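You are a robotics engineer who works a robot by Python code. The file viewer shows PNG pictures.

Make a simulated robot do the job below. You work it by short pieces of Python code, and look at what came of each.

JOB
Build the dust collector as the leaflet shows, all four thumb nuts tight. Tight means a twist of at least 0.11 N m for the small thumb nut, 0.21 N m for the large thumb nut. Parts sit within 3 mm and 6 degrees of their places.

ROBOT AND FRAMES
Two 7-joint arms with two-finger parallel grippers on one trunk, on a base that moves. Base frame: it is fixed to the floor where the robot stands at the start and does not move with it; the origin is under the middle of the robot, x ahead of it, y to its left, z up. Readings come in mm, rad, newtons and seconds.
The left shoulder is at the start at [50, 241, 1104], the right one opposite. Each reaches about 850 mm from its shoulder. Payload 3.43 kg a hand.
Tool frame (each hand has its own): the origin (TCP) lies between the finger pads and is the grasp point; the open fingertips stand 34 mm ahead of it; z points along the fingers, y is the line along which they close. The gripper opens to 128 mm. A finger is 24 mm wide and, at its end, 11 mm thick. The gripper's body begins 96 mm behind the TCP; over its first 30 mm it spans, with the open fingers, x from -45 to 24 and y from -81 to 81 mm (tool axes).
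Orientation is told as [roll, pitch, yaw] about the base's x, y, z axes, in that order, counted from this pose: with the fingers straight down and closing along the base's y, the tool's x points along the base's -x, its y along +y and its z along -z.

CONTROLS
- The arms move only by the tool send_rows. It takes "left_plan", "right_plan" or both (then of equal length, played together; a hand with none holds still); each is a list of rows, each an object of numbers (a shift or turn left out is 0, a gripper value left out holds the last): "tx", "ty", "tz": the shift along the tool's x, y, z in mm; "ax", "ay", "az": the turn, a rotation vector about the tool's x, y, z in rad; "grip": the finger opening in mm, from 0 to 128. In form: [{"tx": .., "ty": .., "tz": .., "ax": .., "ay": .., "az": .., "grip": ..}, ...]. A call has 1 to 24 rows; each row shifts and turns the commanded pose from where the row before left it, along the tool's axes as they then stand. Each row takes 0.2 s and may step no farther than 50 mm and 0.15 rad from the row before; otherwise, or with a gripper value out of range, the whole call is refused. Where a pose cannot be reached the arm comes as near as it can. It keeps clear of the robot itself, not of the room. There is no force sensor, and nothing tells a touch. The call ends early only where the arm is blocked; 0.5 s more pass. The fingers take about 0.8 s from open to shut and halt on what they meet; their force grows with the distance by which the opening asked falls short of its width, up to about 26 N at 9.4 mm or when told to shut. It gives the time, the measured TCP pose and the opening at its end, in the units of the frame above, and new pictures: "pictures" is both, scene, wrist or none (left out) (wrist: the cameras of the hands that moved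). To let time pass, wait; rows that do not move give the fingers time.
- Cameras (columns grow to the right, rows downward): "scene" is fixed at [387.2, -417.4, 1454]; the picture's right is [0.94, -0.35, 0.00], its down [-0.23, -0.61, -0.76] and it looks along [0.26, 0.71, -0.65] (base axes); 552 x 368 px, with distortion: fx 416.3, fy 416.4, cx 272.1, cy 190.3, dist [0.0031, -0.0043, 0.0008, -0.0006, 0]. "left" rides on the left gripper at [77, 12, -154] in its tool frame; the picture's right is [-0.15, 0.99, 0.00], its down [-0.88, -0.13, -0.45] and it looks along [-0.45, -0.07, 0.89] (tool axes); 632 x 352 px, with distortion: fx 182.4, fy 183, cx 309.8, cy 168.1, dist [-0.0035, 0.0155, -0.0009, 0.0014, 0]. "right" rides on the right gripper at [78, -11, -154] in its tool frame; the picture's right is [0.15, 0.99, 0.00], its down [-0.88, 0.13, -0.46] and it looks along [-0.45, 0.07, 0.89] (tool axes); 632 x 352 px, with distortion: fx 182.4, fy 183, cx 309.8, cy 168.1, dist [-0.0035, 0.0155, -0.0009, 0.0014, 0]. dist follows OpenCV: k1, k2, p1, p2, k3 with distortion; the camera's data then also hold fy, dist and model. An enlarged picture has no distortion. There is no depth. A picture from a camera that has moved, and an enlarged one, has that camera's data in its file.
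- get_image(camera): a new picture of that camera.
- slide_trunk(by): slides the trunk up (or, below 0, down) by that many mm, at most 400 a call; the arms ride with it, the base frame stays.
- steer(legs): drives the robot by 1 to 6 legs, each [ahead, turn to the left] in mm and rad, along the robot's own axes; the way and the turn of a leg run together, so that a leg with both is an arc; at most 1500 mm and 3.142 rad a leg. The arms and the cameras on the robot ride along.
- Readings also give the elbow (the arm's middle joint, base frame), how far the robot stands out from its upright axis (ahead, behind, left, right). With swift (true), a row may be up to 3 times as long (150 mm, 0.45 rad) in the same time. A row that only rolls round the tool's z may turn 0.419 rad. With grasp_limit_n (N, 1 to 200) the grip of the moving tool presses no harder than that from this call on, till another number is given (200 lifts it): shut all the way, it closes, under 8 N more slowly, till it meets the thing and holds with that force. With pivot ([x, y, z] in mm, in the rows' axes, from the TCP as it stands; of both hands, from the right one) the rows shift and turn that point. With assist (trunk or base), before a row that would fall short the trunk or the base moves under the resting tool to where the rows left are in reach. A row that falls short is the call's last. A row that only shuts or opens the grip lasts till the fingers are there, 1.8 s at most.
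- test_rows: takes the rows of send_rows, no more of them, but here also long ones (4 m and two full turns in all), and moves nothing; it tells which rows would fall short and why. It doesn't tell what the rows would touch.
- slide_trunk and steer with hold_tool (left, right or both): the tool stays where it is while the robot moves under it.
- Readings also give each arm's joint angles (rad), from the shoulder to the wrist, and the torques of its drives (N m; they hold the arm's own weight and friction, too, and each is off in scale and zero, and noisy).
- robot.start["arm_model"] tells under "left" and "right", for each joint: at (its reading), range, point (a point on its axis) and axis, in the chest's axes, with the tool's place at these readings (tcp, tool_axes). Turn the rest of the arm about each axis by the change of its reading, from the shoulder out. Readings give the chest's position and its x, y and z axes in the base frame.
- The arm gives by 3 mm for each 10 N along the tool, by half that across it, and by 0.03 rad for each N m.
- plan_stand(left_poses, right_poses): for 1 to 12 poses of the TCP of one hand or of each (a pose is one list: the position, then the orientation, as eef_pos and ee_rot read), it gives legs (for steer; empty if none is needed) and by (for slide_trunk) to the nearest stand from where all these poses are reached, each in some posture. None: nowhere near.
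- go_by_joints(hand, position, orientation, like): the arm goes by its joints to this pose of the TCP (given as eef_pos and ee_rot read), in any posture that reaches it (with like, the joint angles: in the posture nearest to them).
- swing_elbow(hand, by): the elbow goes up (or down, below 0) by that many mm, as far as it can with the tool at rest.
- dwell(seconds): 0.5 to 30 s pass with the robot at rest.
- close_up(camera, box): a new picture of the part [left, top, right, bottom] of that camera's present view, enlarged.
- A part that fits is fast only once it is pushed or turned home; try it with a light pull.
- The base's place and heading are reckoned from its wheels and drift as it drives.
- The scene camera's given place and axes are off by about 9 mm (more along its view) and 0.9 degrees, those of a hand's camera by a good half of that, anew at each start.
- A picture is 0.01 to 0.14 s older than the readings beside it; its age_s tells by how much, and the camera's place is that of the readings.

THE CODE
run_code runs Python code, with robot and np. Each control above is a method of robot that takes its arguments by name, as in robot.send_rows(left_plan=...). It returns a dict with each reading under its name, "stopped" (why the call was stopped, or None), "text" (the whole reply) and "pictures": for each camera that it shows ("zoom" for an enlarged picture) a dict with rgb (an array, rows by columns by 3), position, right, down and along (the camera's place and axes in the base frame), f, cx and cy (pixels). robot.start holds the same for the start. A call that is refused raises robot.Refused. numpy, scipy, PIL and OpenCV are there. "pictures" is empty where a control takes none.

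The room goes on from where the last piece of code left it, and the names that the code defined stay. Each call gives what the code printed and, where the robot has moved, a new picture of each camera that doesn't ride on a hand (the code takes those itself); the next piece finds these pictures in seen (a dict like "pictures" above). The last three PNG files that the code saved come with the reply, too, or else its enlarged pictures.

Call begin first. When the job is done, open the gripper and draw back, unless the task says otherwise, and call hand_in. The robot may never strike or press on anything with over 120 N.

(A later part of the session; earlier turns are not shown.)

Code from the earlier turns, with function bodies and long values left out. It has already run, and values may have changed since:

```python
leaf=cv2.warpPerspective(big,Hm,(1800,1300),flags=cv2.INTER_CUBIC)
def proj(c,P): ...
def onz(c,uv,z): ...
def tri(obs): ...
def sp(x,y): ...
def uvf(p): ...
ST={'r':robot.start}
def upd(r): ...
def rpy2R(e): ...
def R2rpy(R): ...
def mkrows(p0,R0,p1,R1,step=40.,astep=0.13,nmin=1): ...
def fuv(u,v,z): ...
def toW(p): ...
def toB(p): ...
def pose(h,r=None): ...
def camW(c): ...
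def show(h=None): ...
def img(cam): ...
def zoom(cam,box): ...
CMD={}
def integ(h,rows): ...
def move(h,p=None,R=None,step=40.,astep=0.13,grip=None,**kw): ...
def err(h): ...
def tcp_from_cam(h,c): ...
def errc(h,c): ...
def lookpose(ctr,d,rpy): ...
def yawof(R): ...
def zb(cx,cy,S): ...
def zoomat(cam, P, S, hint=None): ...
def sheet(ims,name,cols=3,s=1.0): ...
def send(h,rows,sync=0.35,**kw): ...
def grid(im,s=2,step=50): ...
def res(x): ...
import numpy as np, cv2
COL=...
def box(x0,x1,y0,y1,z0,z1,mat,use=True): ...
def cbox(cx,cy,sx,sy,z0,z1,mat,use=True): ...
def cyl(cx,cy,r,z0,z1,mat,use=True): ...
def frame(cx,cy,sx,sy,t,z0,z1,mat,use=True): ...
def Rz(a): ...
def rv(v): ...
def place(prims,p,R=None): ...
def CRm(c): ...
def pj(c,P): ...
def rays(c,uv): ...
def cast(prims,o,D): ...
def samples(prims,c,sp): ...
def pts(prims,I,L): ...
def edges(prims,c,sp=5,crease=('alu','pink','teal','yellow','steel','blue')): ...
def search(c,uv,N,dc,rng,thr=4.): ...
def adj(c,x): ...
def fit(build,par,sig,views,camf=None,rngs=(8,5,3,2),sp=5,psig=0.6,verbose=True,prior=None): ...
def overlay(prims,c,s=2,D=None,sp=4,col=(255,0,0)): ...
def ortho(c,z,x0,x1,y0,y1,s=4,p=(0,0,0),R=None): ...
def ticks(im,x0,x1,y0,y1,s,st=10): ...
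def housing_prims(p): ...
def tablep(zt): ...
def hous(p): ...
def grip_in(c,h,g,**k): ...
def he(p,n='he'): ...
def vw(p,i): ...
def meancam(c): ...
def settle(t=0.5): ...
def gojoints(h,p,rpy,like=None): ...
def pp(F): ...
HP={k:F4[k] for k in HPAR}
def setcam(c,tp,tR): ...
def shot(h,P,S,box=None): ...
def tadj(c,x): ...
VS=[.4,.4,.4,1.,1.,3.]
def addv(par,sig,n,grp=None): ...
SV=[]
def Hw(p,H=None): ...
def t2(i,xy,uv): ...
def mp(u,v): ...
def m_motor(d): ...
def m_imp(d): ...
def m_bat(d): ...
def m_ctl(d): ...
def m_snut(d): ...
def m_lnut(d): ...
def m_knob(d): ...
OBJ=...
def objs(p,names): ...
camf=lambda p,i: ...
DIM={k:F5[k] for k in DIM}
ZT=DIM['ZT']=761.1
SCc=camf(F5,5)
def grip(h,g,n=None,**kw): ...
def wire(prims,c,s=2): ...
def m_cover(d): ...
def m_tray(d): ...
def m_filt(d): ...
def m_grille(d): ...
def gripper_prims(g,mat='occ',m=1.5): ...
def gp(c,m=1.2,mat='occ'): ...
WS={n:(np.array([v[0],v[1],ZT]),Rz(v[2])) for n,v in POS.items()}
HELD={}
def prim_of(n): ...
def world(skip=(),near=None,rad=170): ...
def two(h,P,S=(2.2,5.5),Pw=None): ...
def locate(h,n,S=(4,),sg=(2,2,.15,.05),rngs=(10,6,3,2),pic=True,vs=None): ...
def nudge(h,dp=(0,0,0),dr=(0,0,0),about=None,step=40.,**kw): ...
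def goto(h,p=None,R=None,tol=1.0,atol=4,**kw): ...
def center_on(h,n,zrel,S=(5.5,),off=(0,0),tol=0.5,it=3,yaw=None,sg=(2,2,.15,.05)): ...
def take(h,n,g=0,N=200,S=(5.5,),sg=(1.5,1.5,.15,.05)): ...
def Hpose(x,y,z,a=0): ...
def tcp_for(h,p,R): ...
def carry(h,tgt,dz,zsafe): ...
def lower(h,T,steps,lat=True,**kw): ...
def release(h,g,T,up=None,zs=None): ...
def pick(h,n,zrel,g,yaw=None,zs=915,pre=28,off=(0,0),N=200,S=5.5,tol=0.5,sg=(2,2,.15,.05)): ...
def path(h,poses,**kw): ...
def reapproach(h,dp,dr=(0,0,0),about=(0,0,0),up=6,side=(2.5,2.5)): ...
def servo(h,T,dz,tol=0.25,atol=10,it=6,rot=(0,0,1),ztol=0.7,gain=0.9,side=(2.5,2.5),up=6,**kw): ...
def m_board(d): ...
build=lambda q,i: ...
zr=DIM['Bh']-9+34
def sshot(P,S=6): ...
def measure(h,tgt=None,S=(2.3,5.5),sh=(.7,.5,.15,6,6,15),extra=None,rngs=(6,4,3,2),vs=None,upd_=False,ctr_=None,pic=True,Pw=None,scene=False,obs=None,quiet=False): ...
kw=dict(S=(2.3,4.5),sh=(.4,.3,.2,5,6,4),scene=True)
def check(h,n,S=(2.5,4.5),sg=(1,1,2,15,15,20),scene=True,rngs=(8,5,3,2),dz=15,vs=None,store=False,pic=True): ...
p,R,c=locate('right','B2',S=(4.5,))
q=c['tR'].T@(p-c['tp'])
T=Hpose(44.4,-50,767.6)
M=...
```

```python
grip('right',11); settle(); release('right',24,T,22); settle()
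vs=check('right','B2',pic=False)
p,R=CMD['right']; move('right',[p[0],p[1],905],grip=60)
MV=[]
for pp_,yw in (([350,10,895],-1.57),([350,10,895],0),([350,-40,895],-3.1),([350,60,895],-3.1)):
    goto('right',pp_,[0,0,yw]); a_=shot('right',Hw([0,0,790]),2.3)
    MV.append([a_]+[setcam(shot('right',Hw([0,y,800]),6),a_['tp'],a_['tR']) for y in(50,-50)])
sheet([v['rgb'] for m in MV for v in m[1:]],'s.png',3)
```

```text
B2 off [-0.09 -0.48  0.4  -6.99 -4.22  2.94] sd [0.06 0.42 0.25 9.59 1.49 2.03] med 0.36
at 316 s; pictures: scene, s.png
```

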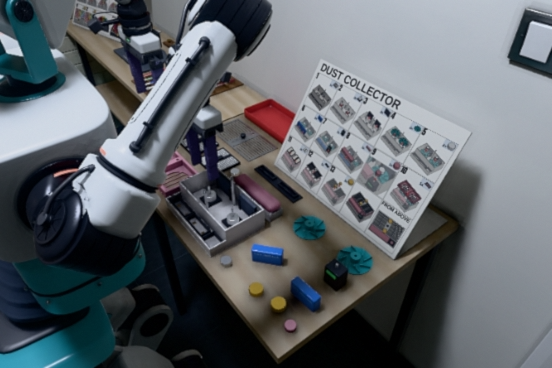

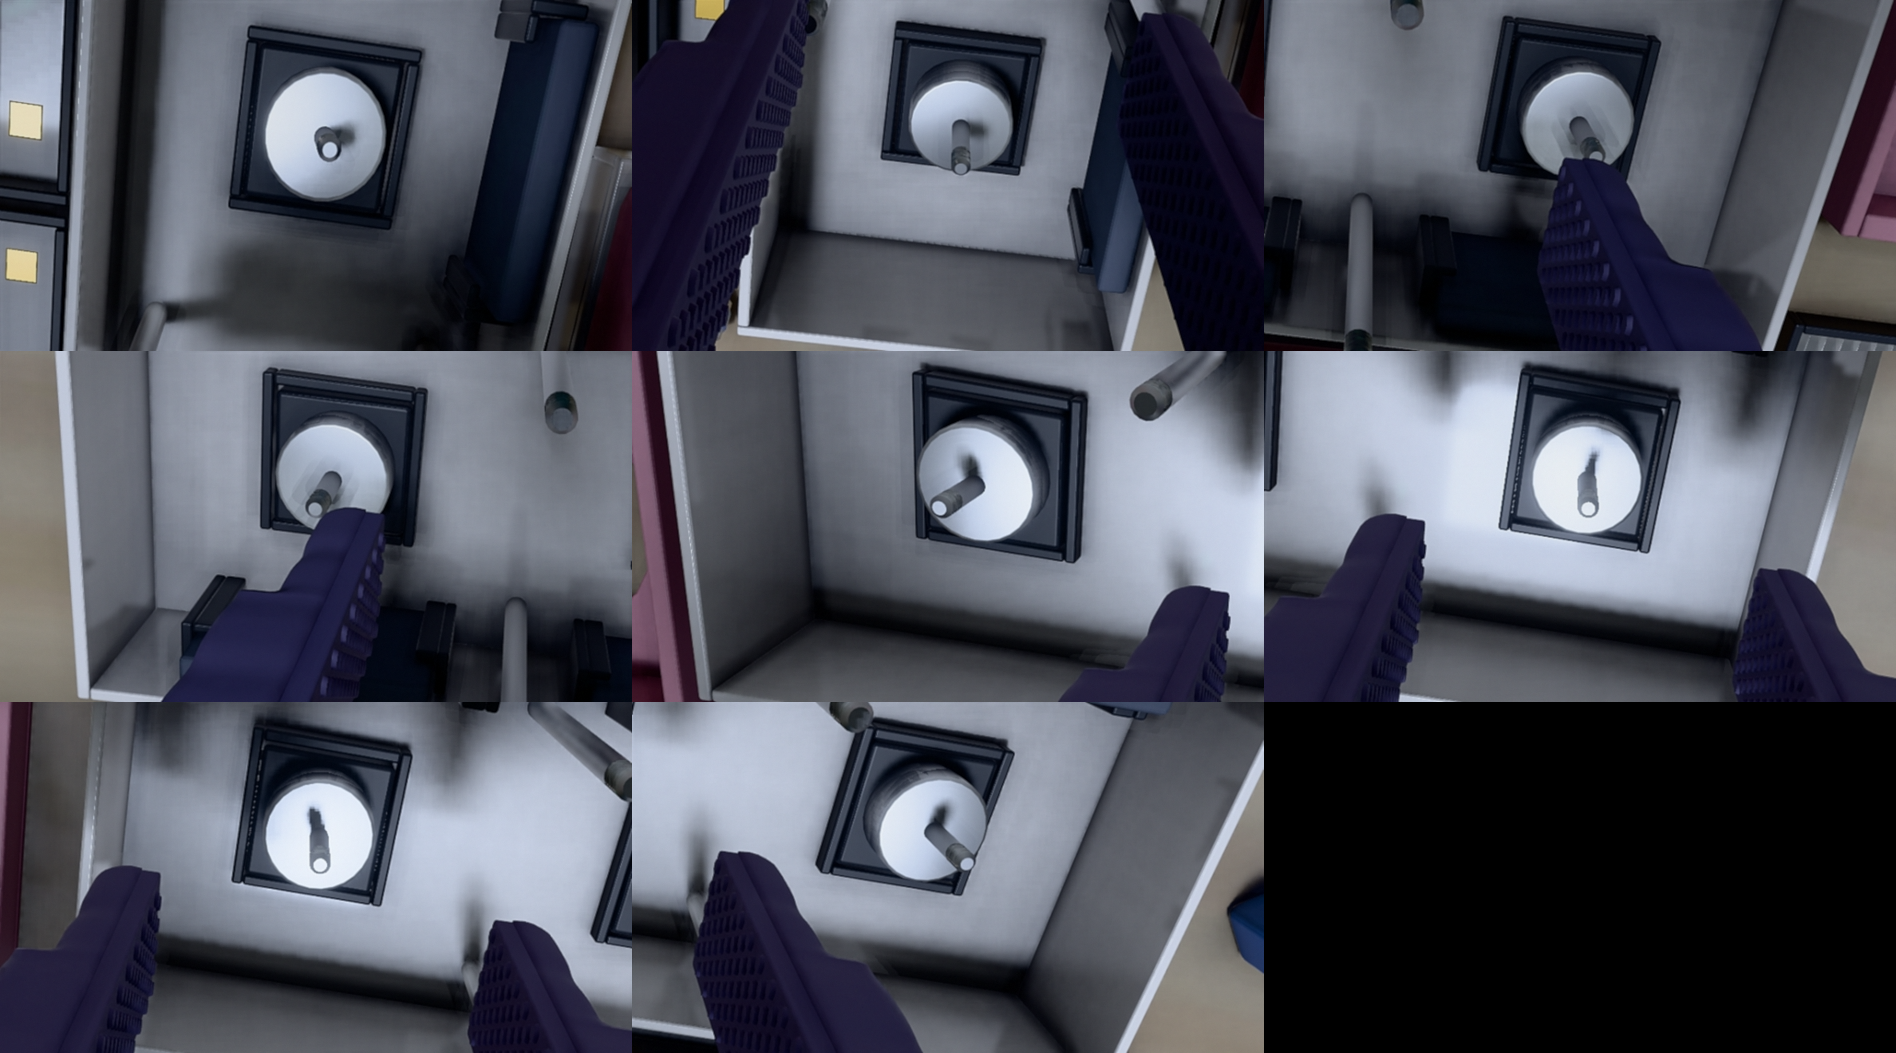

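```python
COL['shaft']=(105,105,110); COL['side']=(75,75,85)
def m_motor(d): return [cbox(0,0,d['mb'],d['mb'],0,d['mh'],'dark'),cyl(0,0,d['mr']-.05,d['mh'],d['mz']-.05,'side',False),cyl(0,0,d['mr'],d['mz']-.05,d['mz'],'white'),cyl(0,0,d['sr'],d['mz'],d['sz']-d['sc'],'shaft'),cyl(0,0,d['st'],d['sz']-.05,d['sz'],'white')]
DIM.update(sr=2.5,st=1.8,sc=0.6,sz=46.5)
for n in('m1','m2'): OBJ[n]=(m_motor,)
V=[v for m in MV for v in m]
par=dict(DIM); par.update(ax=0,ay=0,az=0,bx_=0,by_=0,bz=0); sig=dict(ax=.5,ay=.5,bx_=.5,by_=.5,mz=1,sz=1,sr=.3,st=.3,mr=.3)
for g in range(4):
    for j in range(6): par['g%d_%d'%(g,j)]=0; sig['g%d_%d'%(g,j)]=VS[j]*1.5
Wd=world(skip=('m1','m2'),near=Hw([0,0,0]),rad=100); GG=[gp(v) for v in V]
build=lambda q,i: Wd+GG[i]+place(m_motor(q),Hw([q['ax'],50+q['ay'],767.6]),Rz(HP['ha']))+place(m_motor(q),Hw([q['bx_'],-50+q['by_'],767.6]),Rz(HP['ha']))
cf=lambda q,i: tadj(V[i],he(q,'g%d_'%(i//3)))
Fq=fit(build,par,sig,V,cf,rngs=(6,4,3,2),sp=4); pp(Fq)
DIM.update({k:Fq[k] for k in('mz','sz','sr','st','mr')})
WS['m1']=Hpose(Fq['ax'],50+Fq['ay'],767.6); WS['m2']=Hpose(Fq['bx_'],-50+Fq['by_'],767.6)
move('right',[420,-100,915],[0,0,-1.5],grip=44); p,R=WS['i1']; goto('right',[p[0],p[1],850],[0,0,0]); c=shot('right',p+[0,0,8],5)
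s_=sshot(p+[0,0,8],6)
sheet([overlay(build(Fq,4),cf(Fq,4),1.3),overlay(world(near=p)+gp(c),c,1.3),cv2.resize(SCc['rgb'][670:860,890:1140],None,fx=2.4,fy=2.4,interpolation=cv2.INTER_CUBIC)],'s.png',2)
```

```text
fit n 9380 med 0.28 in 0.9
ax -0.32(0.02), ay 0.24(0.02), bx_ 0.26(0.02), by_ 0.38(0.02), mz 20.92(0.05), sz 45.27(0.09), sr 2.31(0.01), st 1.51(0.02), mr 13.19(0.01), g0_0 -0.42(0.04), g0_1 0.144(0.07), g0_2 -0.33(0.04), g0_3 0.70(0.41), g0_4 -1.19(0.56), g0_5 0.57(0.18), g1_0 0.96(0.06), g1_1 0.28(0.04), g1_2 -0.50(0.03), g1_3 -0.66(0.35), g1_4 -1.33(0.55), g1_5 0.65(0.25), g2_0 0.170(0.05), g2_1 -0.019(0.05), g2_2 -0.159(0.05), g2_3 1.25(0.43), g2_4 1.09(0.49), g2_5 -0.095(0.27), g3_0 0.73(0.05), g3_1 -0.26(0.06), g3_2 0.91(0.07), g3_3 0.31(0.51), g3_4 1.51(0.48), g3_5 1.25(0.30)
at 322 s; pictures: scene, s.png
```

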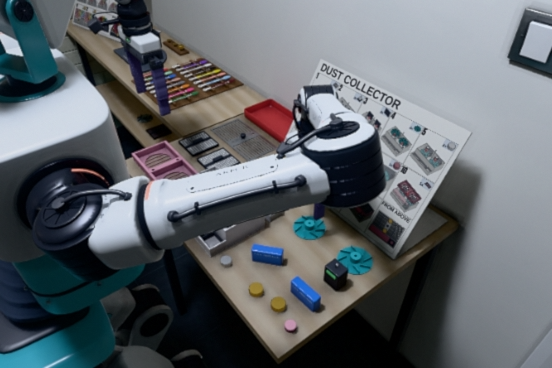

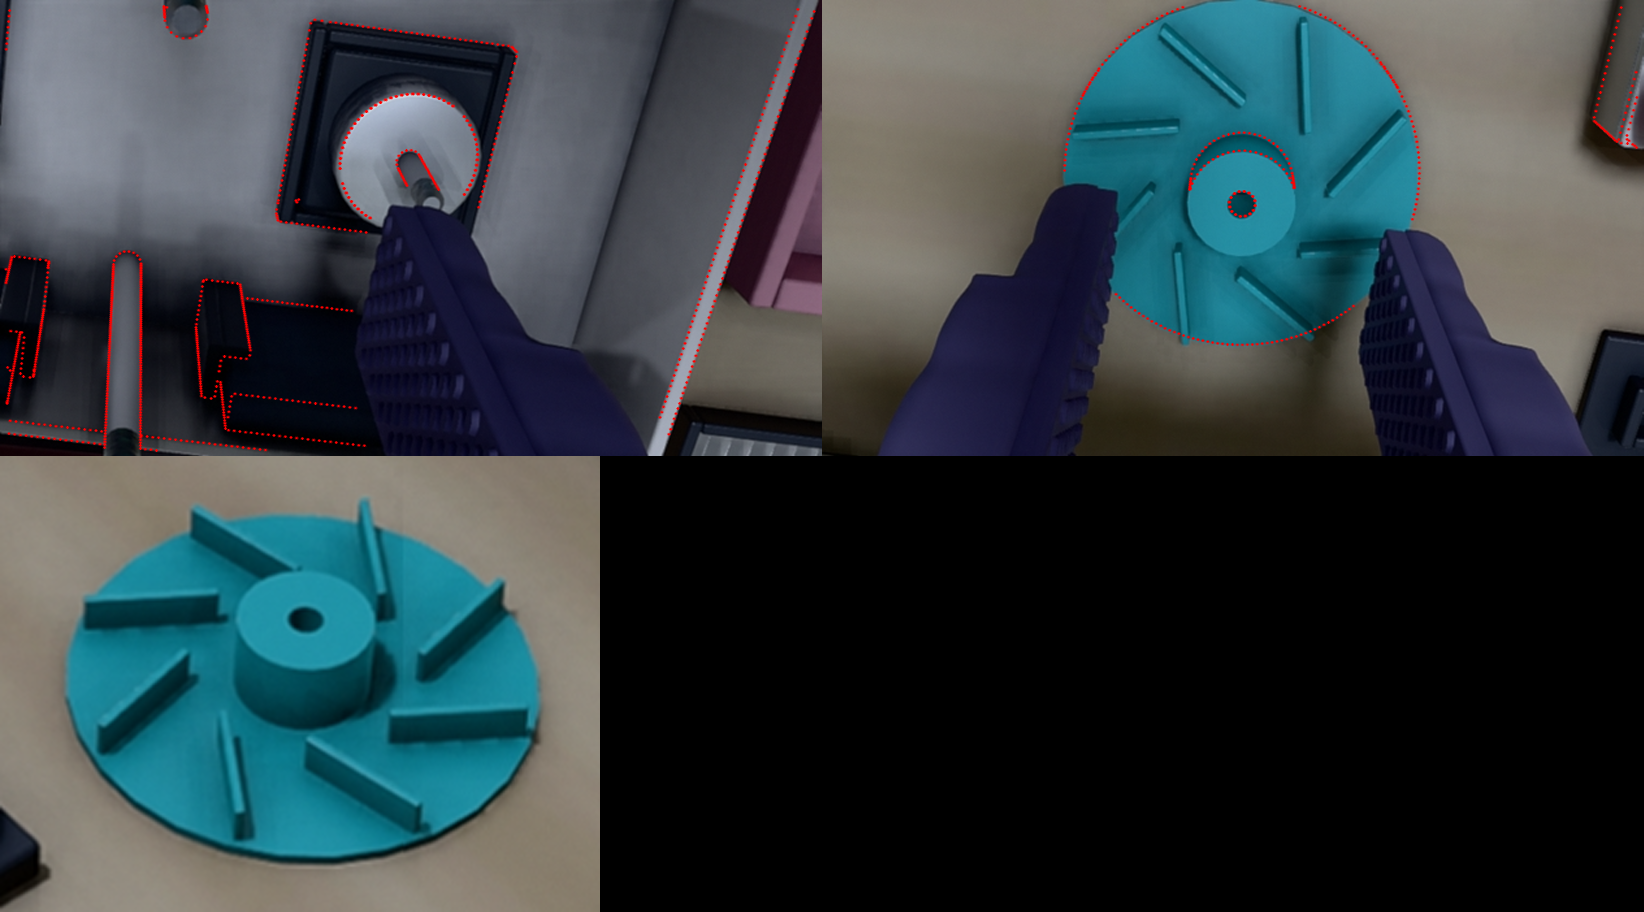

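```python
ex=np.array([55,-76.5])/103; ey=np.array([-229,-70.5])/205
def leaftop(c0,scale,half=45,s=6):
    X,Y=np.meshgrid(half-(np.arange(2*half*s)+.5)/s,half-(np.arange(2*half*s)+.5)/s,indexing='ij')
    U=c0[0]+scale*(X*ex[0]+Y*ey[0]); Vv=c0[1]+scale*(X*ex[1]+Y*ey[1])
    return cv2.remap(leaf,U.astype(np.float32),Vv.astype(np.float32),cv2.INTER_CUBIC)
p,R=WS['i1']
sheet([leaftop((1248,692),2.25),leaftop((1297,338),1.0),leaftop((1186,305),1.0),ortho(c,ZT+10,-45,45,-45,45,6,p*[1,1,0]),ortho(SV[1],ZT+10,-45,45,-45,45,6,WS['i2'][0]*[1,1,0])],'s.png',3)
```

```text
at 322 s; pictures: s.png
```

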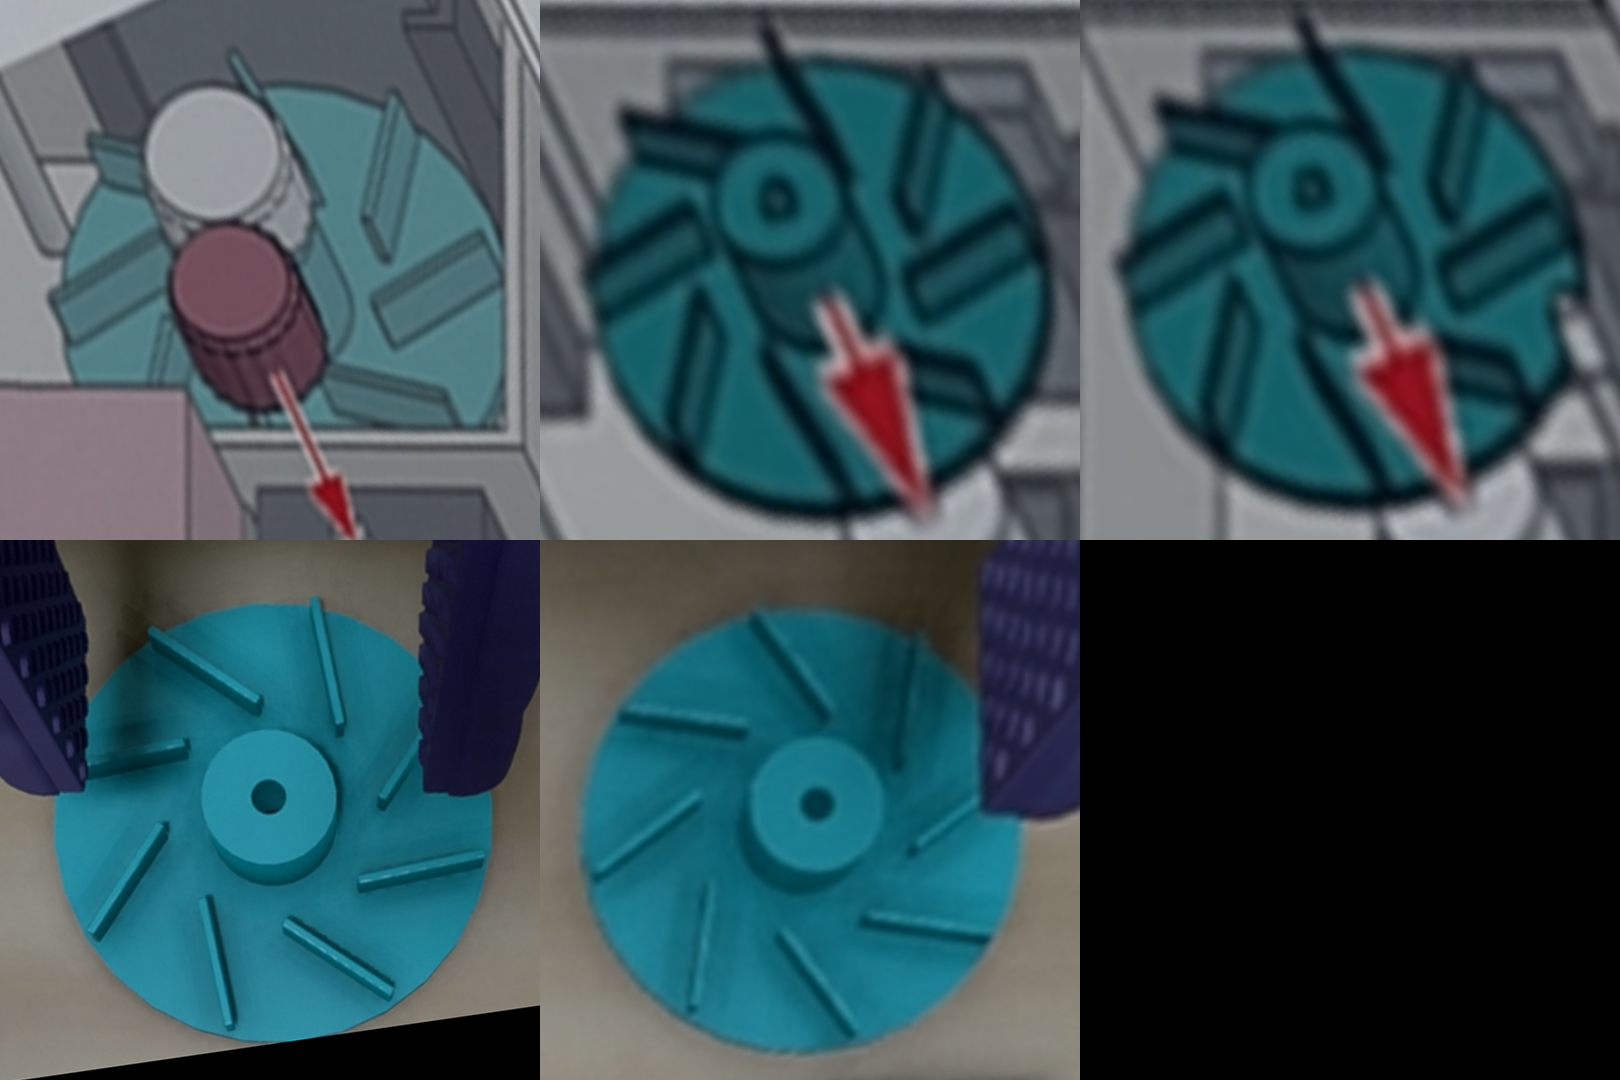

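```python
COL['hole']=(8,60,66)
def m_imp(d): return [cyl(0,0,d['ir'],0,d['it'],'teal'),cyl(0,0,d['hr'],d['it'],d['hz'],'teal'),cyl(0,0,d['ho'],d['hz']-0.1,d['hz']+0.02,'hole')]
for n in('i1','i2'): OBJ[n]=(m_imp,)
WS['i1']=(WS['i1'][0],Rz(np.radians(-20))); WS['i2']=(WS['i2'][0],Rz(np.radians(5)))
# refine the impeller's size on the close view and the scene mosaic
V=[c,SCc,SV[1],SV[3]]; p=WS['i1'][0]; par=dict(DIM); par.update(x=p[0],y=p[1]); sig=dict(x=1,y=1,ir=.5,it=.5,hr=.3,hz=.5,ho=.3)
for i in(0,2,3):
    for j in range(6): par['v%d@%d'%(j,i)]=0; sig['v%d@%d'%(j,i)]=VS[j]
Fq=fit(lambda q,i: place(m_imp(q),(q['x'],q['y'],ZT))+tablep(ZT)+(gp(V[i]) if i!=1 else []),par,sig,V,lambda q,i:tadj(V[i],vw(q,i)) if i!=1 else V[i],rngs=(4,3,2),sp=4); pp(Fq)
DIM.update({k:Fq[k] for k in('ir','it','hr','hz','ho')})
sgr=(2,2,.15,1e-4)
pick('right','i1',44.8,40,zs=850,pre=20,tol=0.6,sg=sgr,S=5)
take('right','i1',S=(5,),sg=sgr)
```

```text
fit n 772 med 0.2 in 0.98
x 489.77(0.07), y -154.56(0.08), ir 37.73(0.04), it 1.86(0.12), hr 10.92(0.04), hz 15.92(0.14), ho 2.74(0.04)
i1 at [ 489.9  -153.81  760.9 ] yaw -0.349 rel [  0.02  -0.14 -64.08] med 0.27 n 223
i1 at [ 488.86 -154.38  761.  ] yaw -0.349 rel [ -0.32  -0.81 -45.3 ] med 0.25 n 224
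i1 at [ 490.88 -154.98  761.16] yaw -0.349 rel [  0.36   0.07 -45.72] med 0.28 n 223
opening 21.0
i1 at [ 490.05 -154.07  761.1 ] yaw -0.349 rel [  0.26   0.06 -44.65] med 0.28 n 194
in hand [-0.29  0.3  44.65]
at 328 s; pictures: scene, loc.png
```

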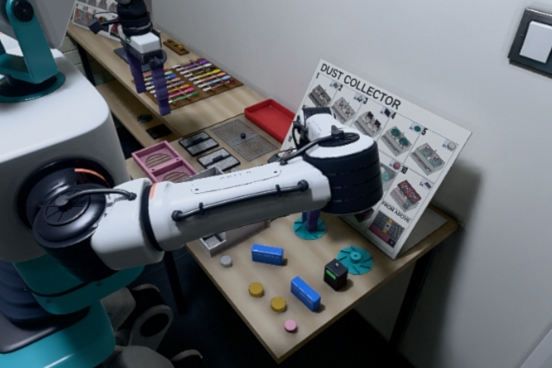

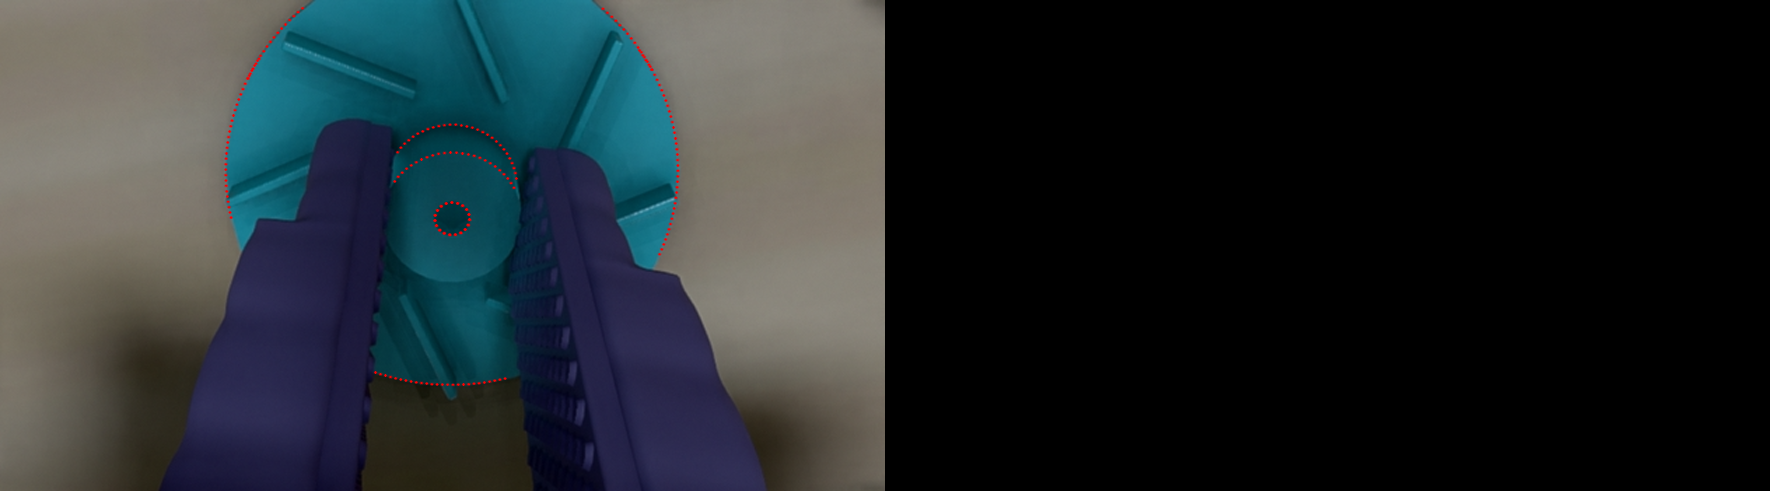

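```python
T=(WS['m1'][0]+[0,0,DIM['mz']],Rz(HP['ha']))
carry('right',T,36,920)
kw=dict(S=(2.3,4.3),sh=(.4,.3,.15,12,12,1e-3),scene=True)
M=measure('right',T,upd_=True,**kw)
kw['sh']=(.2,.2,.1,6,6,1e-3)
M=servo('right',T,26.3,tol=0.25,gain=0.6,rot=(1,1,0),atol=12,side=(-1.5,1.5),up=4,M=M,it=8,**kw)
```

```text
med 0.28 d [0.2, -0.4, 0.3, 1.8, 0.1, 0.3] inhand [-0.43  0.27 44.79] dh [-3.0, -5.0, 0.0] OFF [ 0.96 -0.18 35.9 ] mm [ 6. -7. -3.] mrad
med 0.27 d [0.6, -0.6, -0.0, 1.0, -0.4, 1.4] inhand [-0.45  0.24 44.82] dh [1.0, -0.0, 0.0] OFF [-0.14  0.61 26.04] mm [ 5. -7. -3.] mrad
med 0.27 d [1.3, -0.3, -0.7, 1.2, 0.1, 1.3] inhand [-0.45  0.25 44.82] dh [0.0, -0.0, 0.0] OFF [-0.33 -0.55 26.83] mm [ 0. -2. -3.] mrad
med 0.27 d [0.6, 0.1, 0.3, 2.0, 0.4, 1.3] inhand [-0.44  0.25 44.82] dh [1.0, -0.0, 0.0] OFF [-0.37  0.16 26.35] mm [ 0. -2. -3.] mrad
med 0.29 d [0.4, 0.2, -0.2, 2.0, 0.6, 0.9] inhand [-0.44  0.26 44.82] dh [0.0, 0.0, 0.0] OFF [ 0.57 -0.39 26.3 ] mm [ 1. -2. -3.] mrad
med 0.26 d [0.3, -0.0, -0.4, 1.6, 0.3, 0.8] inhand [-0.45  0.25 44.82] dh [0.0, 0.0, 0.0] OFF [-0.08  0.04 26.08] mm [ 0. -2. -3.] mrad
at 345 s; pictures: scene, loc.png
```

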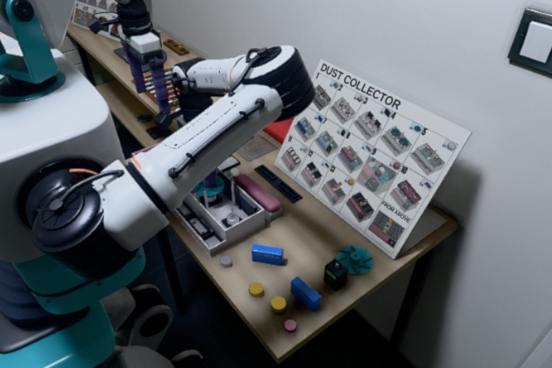

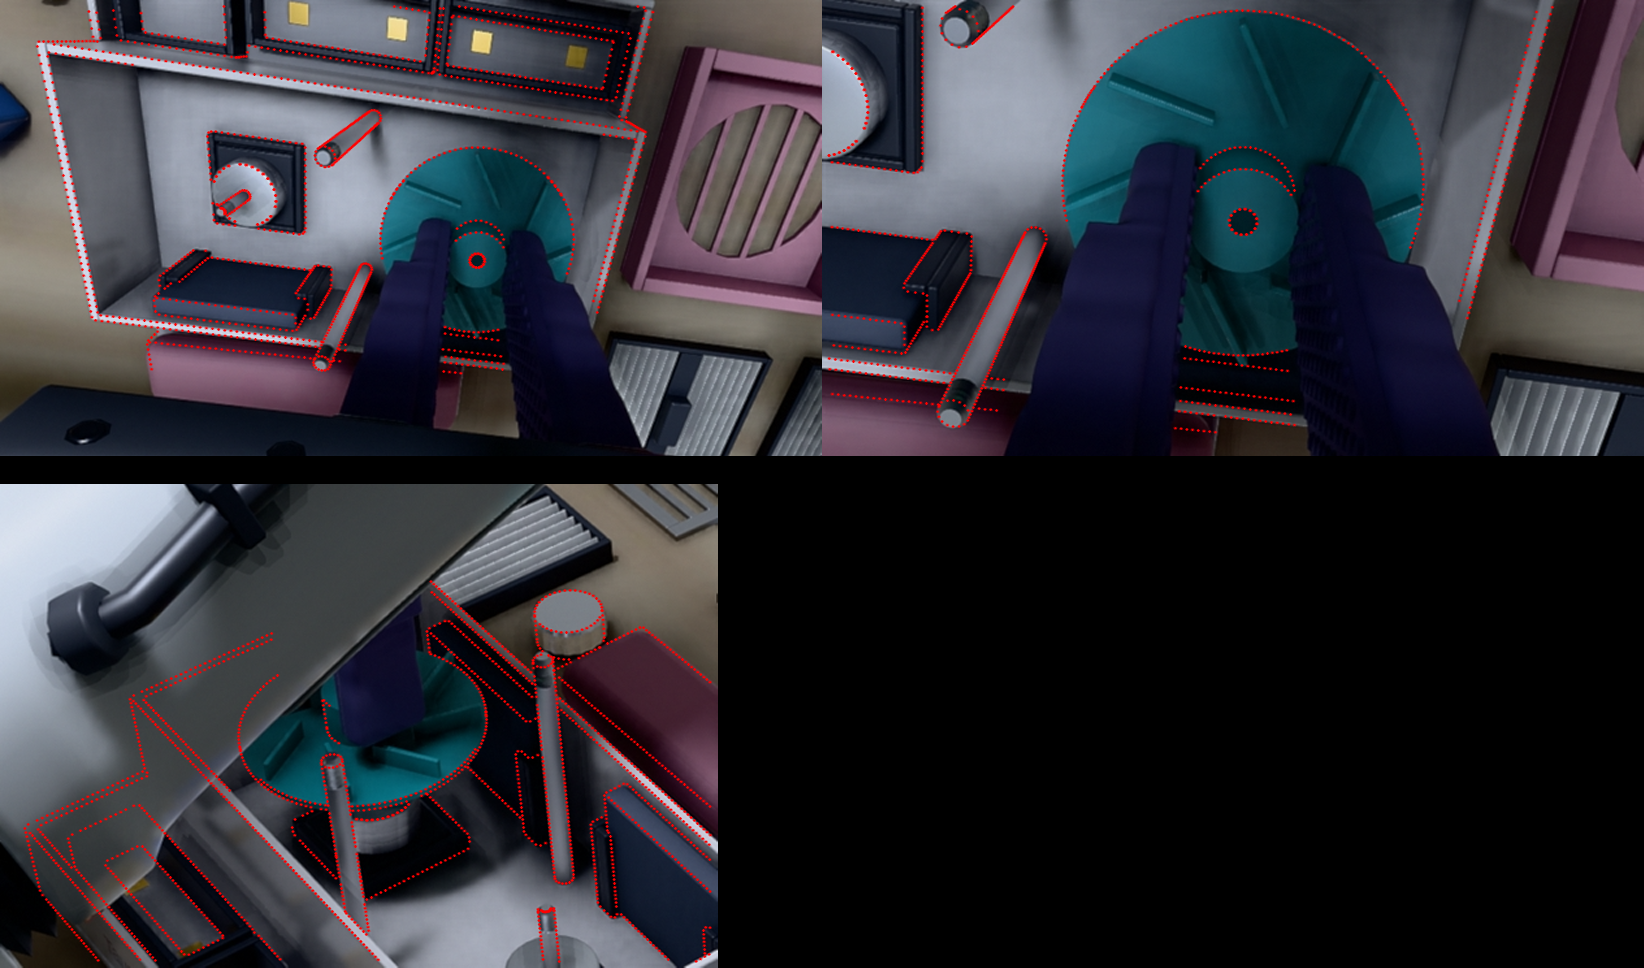

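```python
def insert(h,T,M,steps,maxlag=2.0,**kw):
    z=M['e'][2]
    for s_ in steps:
        d=np.array([0,0,-s_],float); nudge(h,d,step=3); settle(); M=measure(h,T,**kw); z-=s_; M['lag']=M['e'][2]-z
        print('   cmd %.2f lag %.2f'%(z,M['lag']))
        if M['lag']>maxlag: break
    return M
kw['sh']=(.3,.3,.3,12,12,1e-3)
M=insert('right',T,M,[2.5,2,3,6,6,5,3,2],**kw)
```

```text
med 0.27 d [0.6, -0.1, -0.5, 0.7, 0.0, 0.7] inhand [-0.47  0.25 44.89] dh [1.0, -0.0, 0.0] OFF [-0.15  0.08 22.85] mm [-1. -2. -3.] mrad
   cmd 23.58 lag -0.73
med 0.29 d [0.6, -0.2, -0.4, 0.9, -0.7, 0.3] inhand [-0.47  0.24 44.88] dh [1.0, 0.0, 0.0] OFF [-0.7   0.5  21.96] mm [-1. -2. -3.] mrad
   cmd 21.58 lag 0.38
med 0.28 d [0.4, -0.1, -0.6, 1.3, -0.3, 0.8] inhand [-0.49  0.23 44.92] dh [3.0, 0.0, 0.0] OFF [-0.67  0.36 18.63] mm [-2. -2. -2.] mrad
   cmd 18.58 lag 0.04
med 0.29 d [0.5, -0.2, 0.1, 0.6, 0.0, 0.9] inhand [-0.5   0.25 44.96] dh [2.0, 1.0, 0.0] OFF [-0.54  0.15 13.21] mm [-2. -2. -3.] mrad
   cmd 12.58 lag 0.63
med 0.30 d [-0.4, -0.3, -0.2, 1.1, 0.4, 0.2] inhand [-0.51  0.26 44.98] dh [2.0, 1.0, 0.0] OFF [-0.49  0.26  7.43] mm [-2. -2. -2.] mrad
   cmd 6.58 lag 0.84
med 0.30 d [1.0, -0.1, 0.4, 0.0, -0.1, -0.5] inhand [-0.51  0.24 44.75] dh [-6.0, 4.0, -0.0] OFF [-0.55  0.34  2.21] mm [ 6.  2. -3.] mrad
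   cmd 1.58 lag 0.63
med 0.30 d [0.6, -1.2, 0.3, 0.9, -0.4, -0.5] inhand [-0.55  0.26 44.87] dh [-1.0, 2.0, -0.0] OFF [-0.49  0.23  0.49] mm [ 2. -1. -3.] mrad
   cmd -1.42 lag 1.90
med 0.31 d [0.6, -1.2, 0.3, 1.4, -0.8, 1.0] inhand [-0.55  0.24 44.87] dh [-1.0, 1.0, -0.0] OFF [-0.49  0.25  0.47] mm [ 2. -1. -3.] mrad
   cmd -3.42 lag 3.88
at 354 s; pictures: scene, loc.png
```

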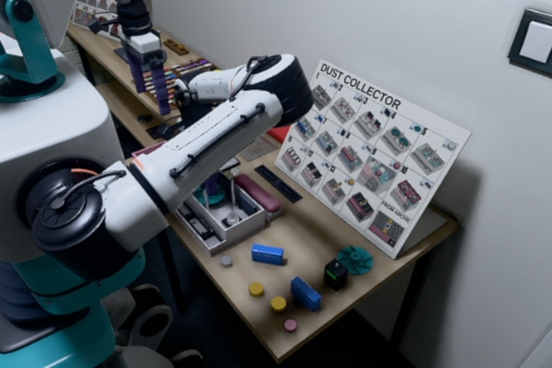

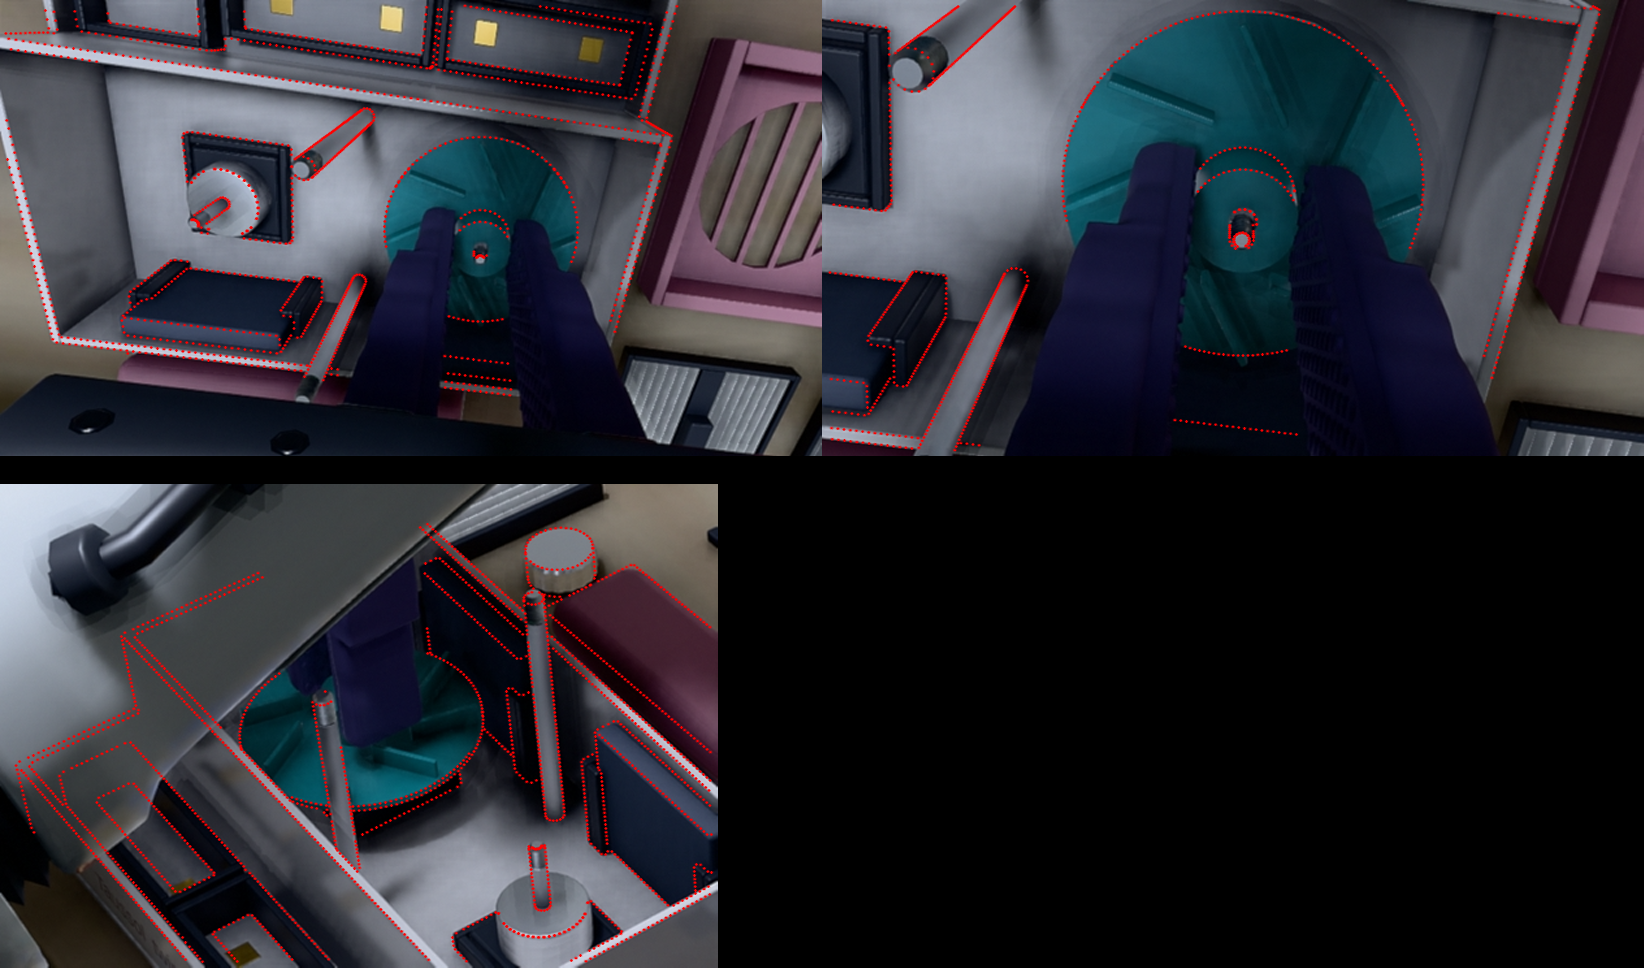

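```python
nudge('right',[0,0,3]); release('right',36,(M['p'].copy(),T[1]),25,915)
pick('right','i2',44.8,40,zs=915,pre=20,tol=0.6,sg=sgr,S=5)
take('right','i2',S=(5,),sg=sgr)
T=(WS['m2'][0]+[0,0,21.4],Rz(HP['ha']))
carry('right',T,36,920)
kw=dict(S=(2.3,4.3),sh=(.4,.3,.15,12,12,1e-3),scene=True)
M=measure('right',T,upd_=True,**kw)
kw['sh']=(.2,.2,.1,6,6,1e-3)
M=servo('right',T,25.8,tol=0.3,gain=0.6,rot=(1,1,0),atol=12,side=(-1.5,1.5),up=4,M=M,it=8,**kw)
```

```text
i2 at [ 504.36 -286.34  761.05] yaw 0.087 rel [ -0.99  -0.67 -64.43] med 0.17 n 219
i2 at [ 504.29 -285.86  760.97] yaw 0.087 rel [ -1.92  -0.37 -45.19] med 0.28 n 230
i2 at [ 503.94 -286.83  760.97] yaw 0.087 rel [  0.27  -0.14 -45.35] med 0.26 n 219
opening 20.8
i2 at [ 503.91 -286.38  760.95] yaw 0.087 rel [  0.24   0.32 -45.31] med 0.26 n 208
in hand [-0.11  0.28 45.31]
med 0.26 d [0.6, 0.6, 0.0, -1.5, -0.1, -0.5] inhand [-0.28  0.14 45.55] dh [-3.0, -4.0, 0.0] OFF [ 1.42  1.21 35.97] mm [ 2. -5.  3.] mrad
med 0.27 d [1.2, 0.1, 0.5, -1.6, -0.7, -0.4] inhand [-0.31  0.21 45.64] dh [0.0, -0.0, 0.0] OFF [ 1.2  -1.17 25.55] mm [ 1. -5.  3.] mrad
med 0.27 d [0.9, -0.6, -0.5, -1.0, -0.4, 0.5] inhand [-0.31  0.21 45.65] dh [1.0, -0.0, 0.0] OFF [ 0.5  -0.58 26.01] mm [ 1. -5.  3.] mrad
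med 0.27 d [0.9, -0.6, -0.5, -1.2, -0.4, 0.5] inhand [-0.31  0.21 45.65] dh [1.0, -0.0, 0.0] OFF [ 0.48 -0.55 26.13] mm [ 1. -5.  3.] mrad
med 0.27 d [1.1, 0.0, -0.7, -1.5, -0.9, -0.8] inhand [-0.31  0.21 45.64] dh [1.0, -0.0, 0.0] OFF [-0.16 -0.18 26.1 ] mm [ 1. -5.  3.] mrad
at 381 s; pictures: scene, loc.png
```

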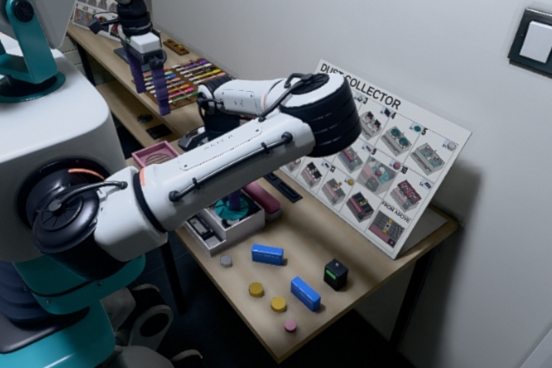

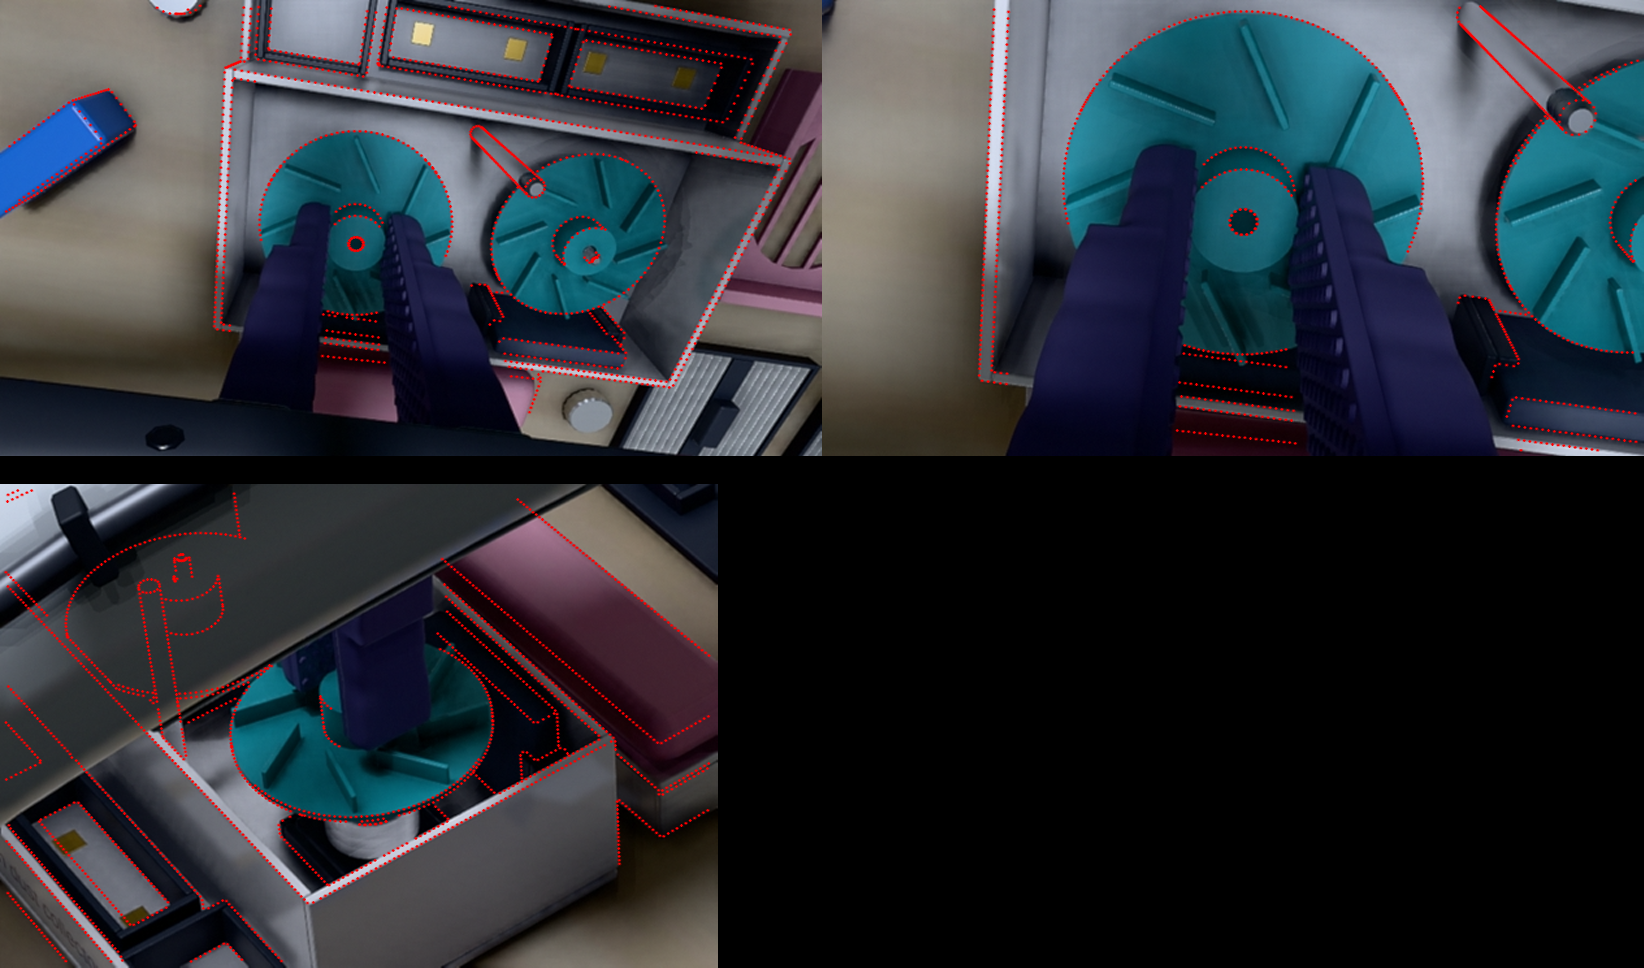

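```python
kw['sh']=(.3,.3,.3,12,12,1e-3)
M=insert('right',T,M,[2.5,2,3,6,6,5,3,2],**kw)
```

```text
med 0.25 d [0.3, -0.0, -0.2, -0.4, -0.6, 0.4] inhand [-0.37  0.23 45.81] dh [1.0, -1.0, 0.0] OFF [-0.69  0.39 23.52] mm [-0. -6.  3.] mrad
   cmd 23.60 lag -0.08
med 0.25 d [0.1, -0.5, -0.5, 0.5, -0.8, -1.1] inhand [-0.36  0.23 45.8 ] dh [2.0, -1.0, 0.0] OFF [ 0.06 -0.22 21.42] mm [-0. -6.  3.] mrad
   cmd 21.60 lag -0.18
med 0.26 d [1.0, -0.0, -0.3, 0.6, -0.7, -0.8] inhand [-0.36  0.21 45.8 ] dh [3.0, 0.0, 0.0] OFF [ 0.07 -0.22 18.42] mm [-0. -5.  3.] mrad
   cmd 18.60 lag -0.18
med 0.27 d [0.4, 0.3, -0.6, 0.0, -1.3, -1.0] inhand [-0.38  0.24 45.87] dh [3.0, 0.0, 0.0] OFF [-0.55  0.21 12.11] mm [-1. -5.  3.] mrad
   cmd 12.60 lag -0.49
med 0.28 d [0.9, -0.2, -0.3, -0.0, -0.9, -1.0] inhand [-0.43  0.24 45.88] dh [3.0, -2.0, 0.0] OFF [ 0.49 -0.48  5.97] mm [-2. -7.  3.] mrad
   cmd 6.60 lag -0.63
med 0.29 d [0.6, -0.9, 1.3, 0.2, -1.3, -1.1] inhand [-0.42  0.23 45.82] dh [3.0, -1.0, 0.0] OFF [0.11 0.79 1.17] mm [-1. -6.  3.] mrad
   cmd 1.60 lag -0.43
med 0.28 d [0.1, 0.1, -0.5, -0.5, -1.4, -0.2] inhand [-0.38  0.3  45.85] dh [5.0, 1.0, 0.0] OFF [-0.4   0.15 -0.04] mm [-2. -5.  3.] mrad
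   cmd -1.40 lag 1.36
med 0.29 d [0.2, 0.2, -0.5, -0.2, -1.5, -0.2] inhand [-0.39  0.32 45.84] dh [5.0, 1.0, 0.0] OFF [-0.39  0.17 -0.09] mm [-2. -5.  3.] mrad
   cmd -3.40 lag 3.31
at 389 s; pictures: scene, loc.png
```

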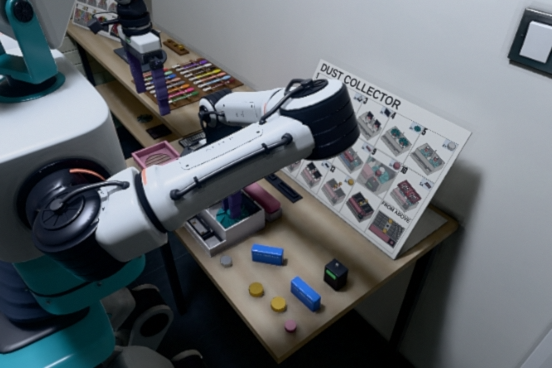

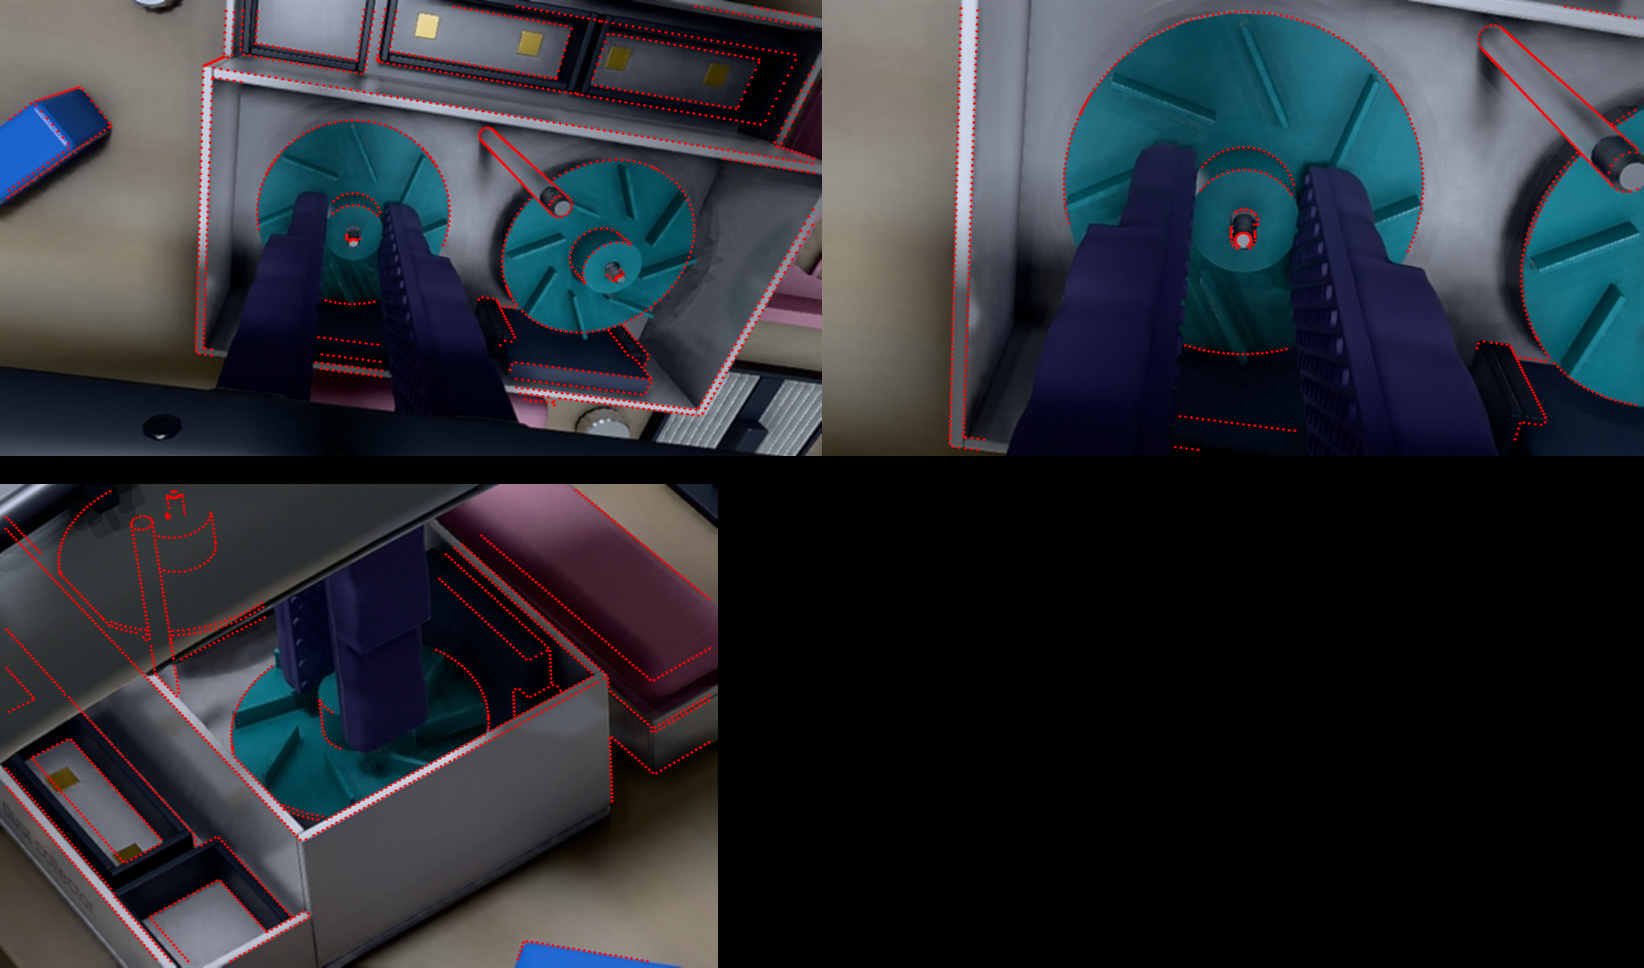

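```python
nudge('right',[0,0,3]); release('right',36,(M['p'].copy(),T[1]),25,915)
p,R=WS['n1']; move('right',[p[0]+10,p[1]-10,915],[0,0,0],grip=60); goto('right',[p[0]+10,p[1]-10,865],[0,0,0]); NV=[shot('right',p+[0,0,6],6)]
goto('right',[p[0]+10,p[1]-20,865],[0,0,-3.1]); NV+=[shot('right',p+[0,0,6],6)]
goto('right',[p[0],p[1]-30,850],[0,0,-1.57]); NV+=[shot('right',p+[0,0,6],6)]
show('right')
def crop(c,P,r=70,s=4):
    u,v=pj(c,P)[0].round().astype(int); im=np.pad(c['rgb'],((r,r),(r,r),(0,0)))[v:v+2*r,u:u+2*r]; return cv2.resize(im,None,fx=s,fy=s,interpolation=cv2.INTER_CUBIC)
sheet([crop(c,p+[0,0,6]) for c in NV+[SCc]]+[crop(SCc,WS[n][0]+[0,0,6]) for n in('N1','kn')],'s.png',3)
```

```text
right [ 282.04 -154.73  850.4 ] rpy [0.003, 0.0, -1.574] open 59.9 q [ 2.05  0.71 -2.14  2.45 -1.52  1.15  0.06] elb [ 275. -427. 1210.]
at 404 s; pictures: scene, s.png
```

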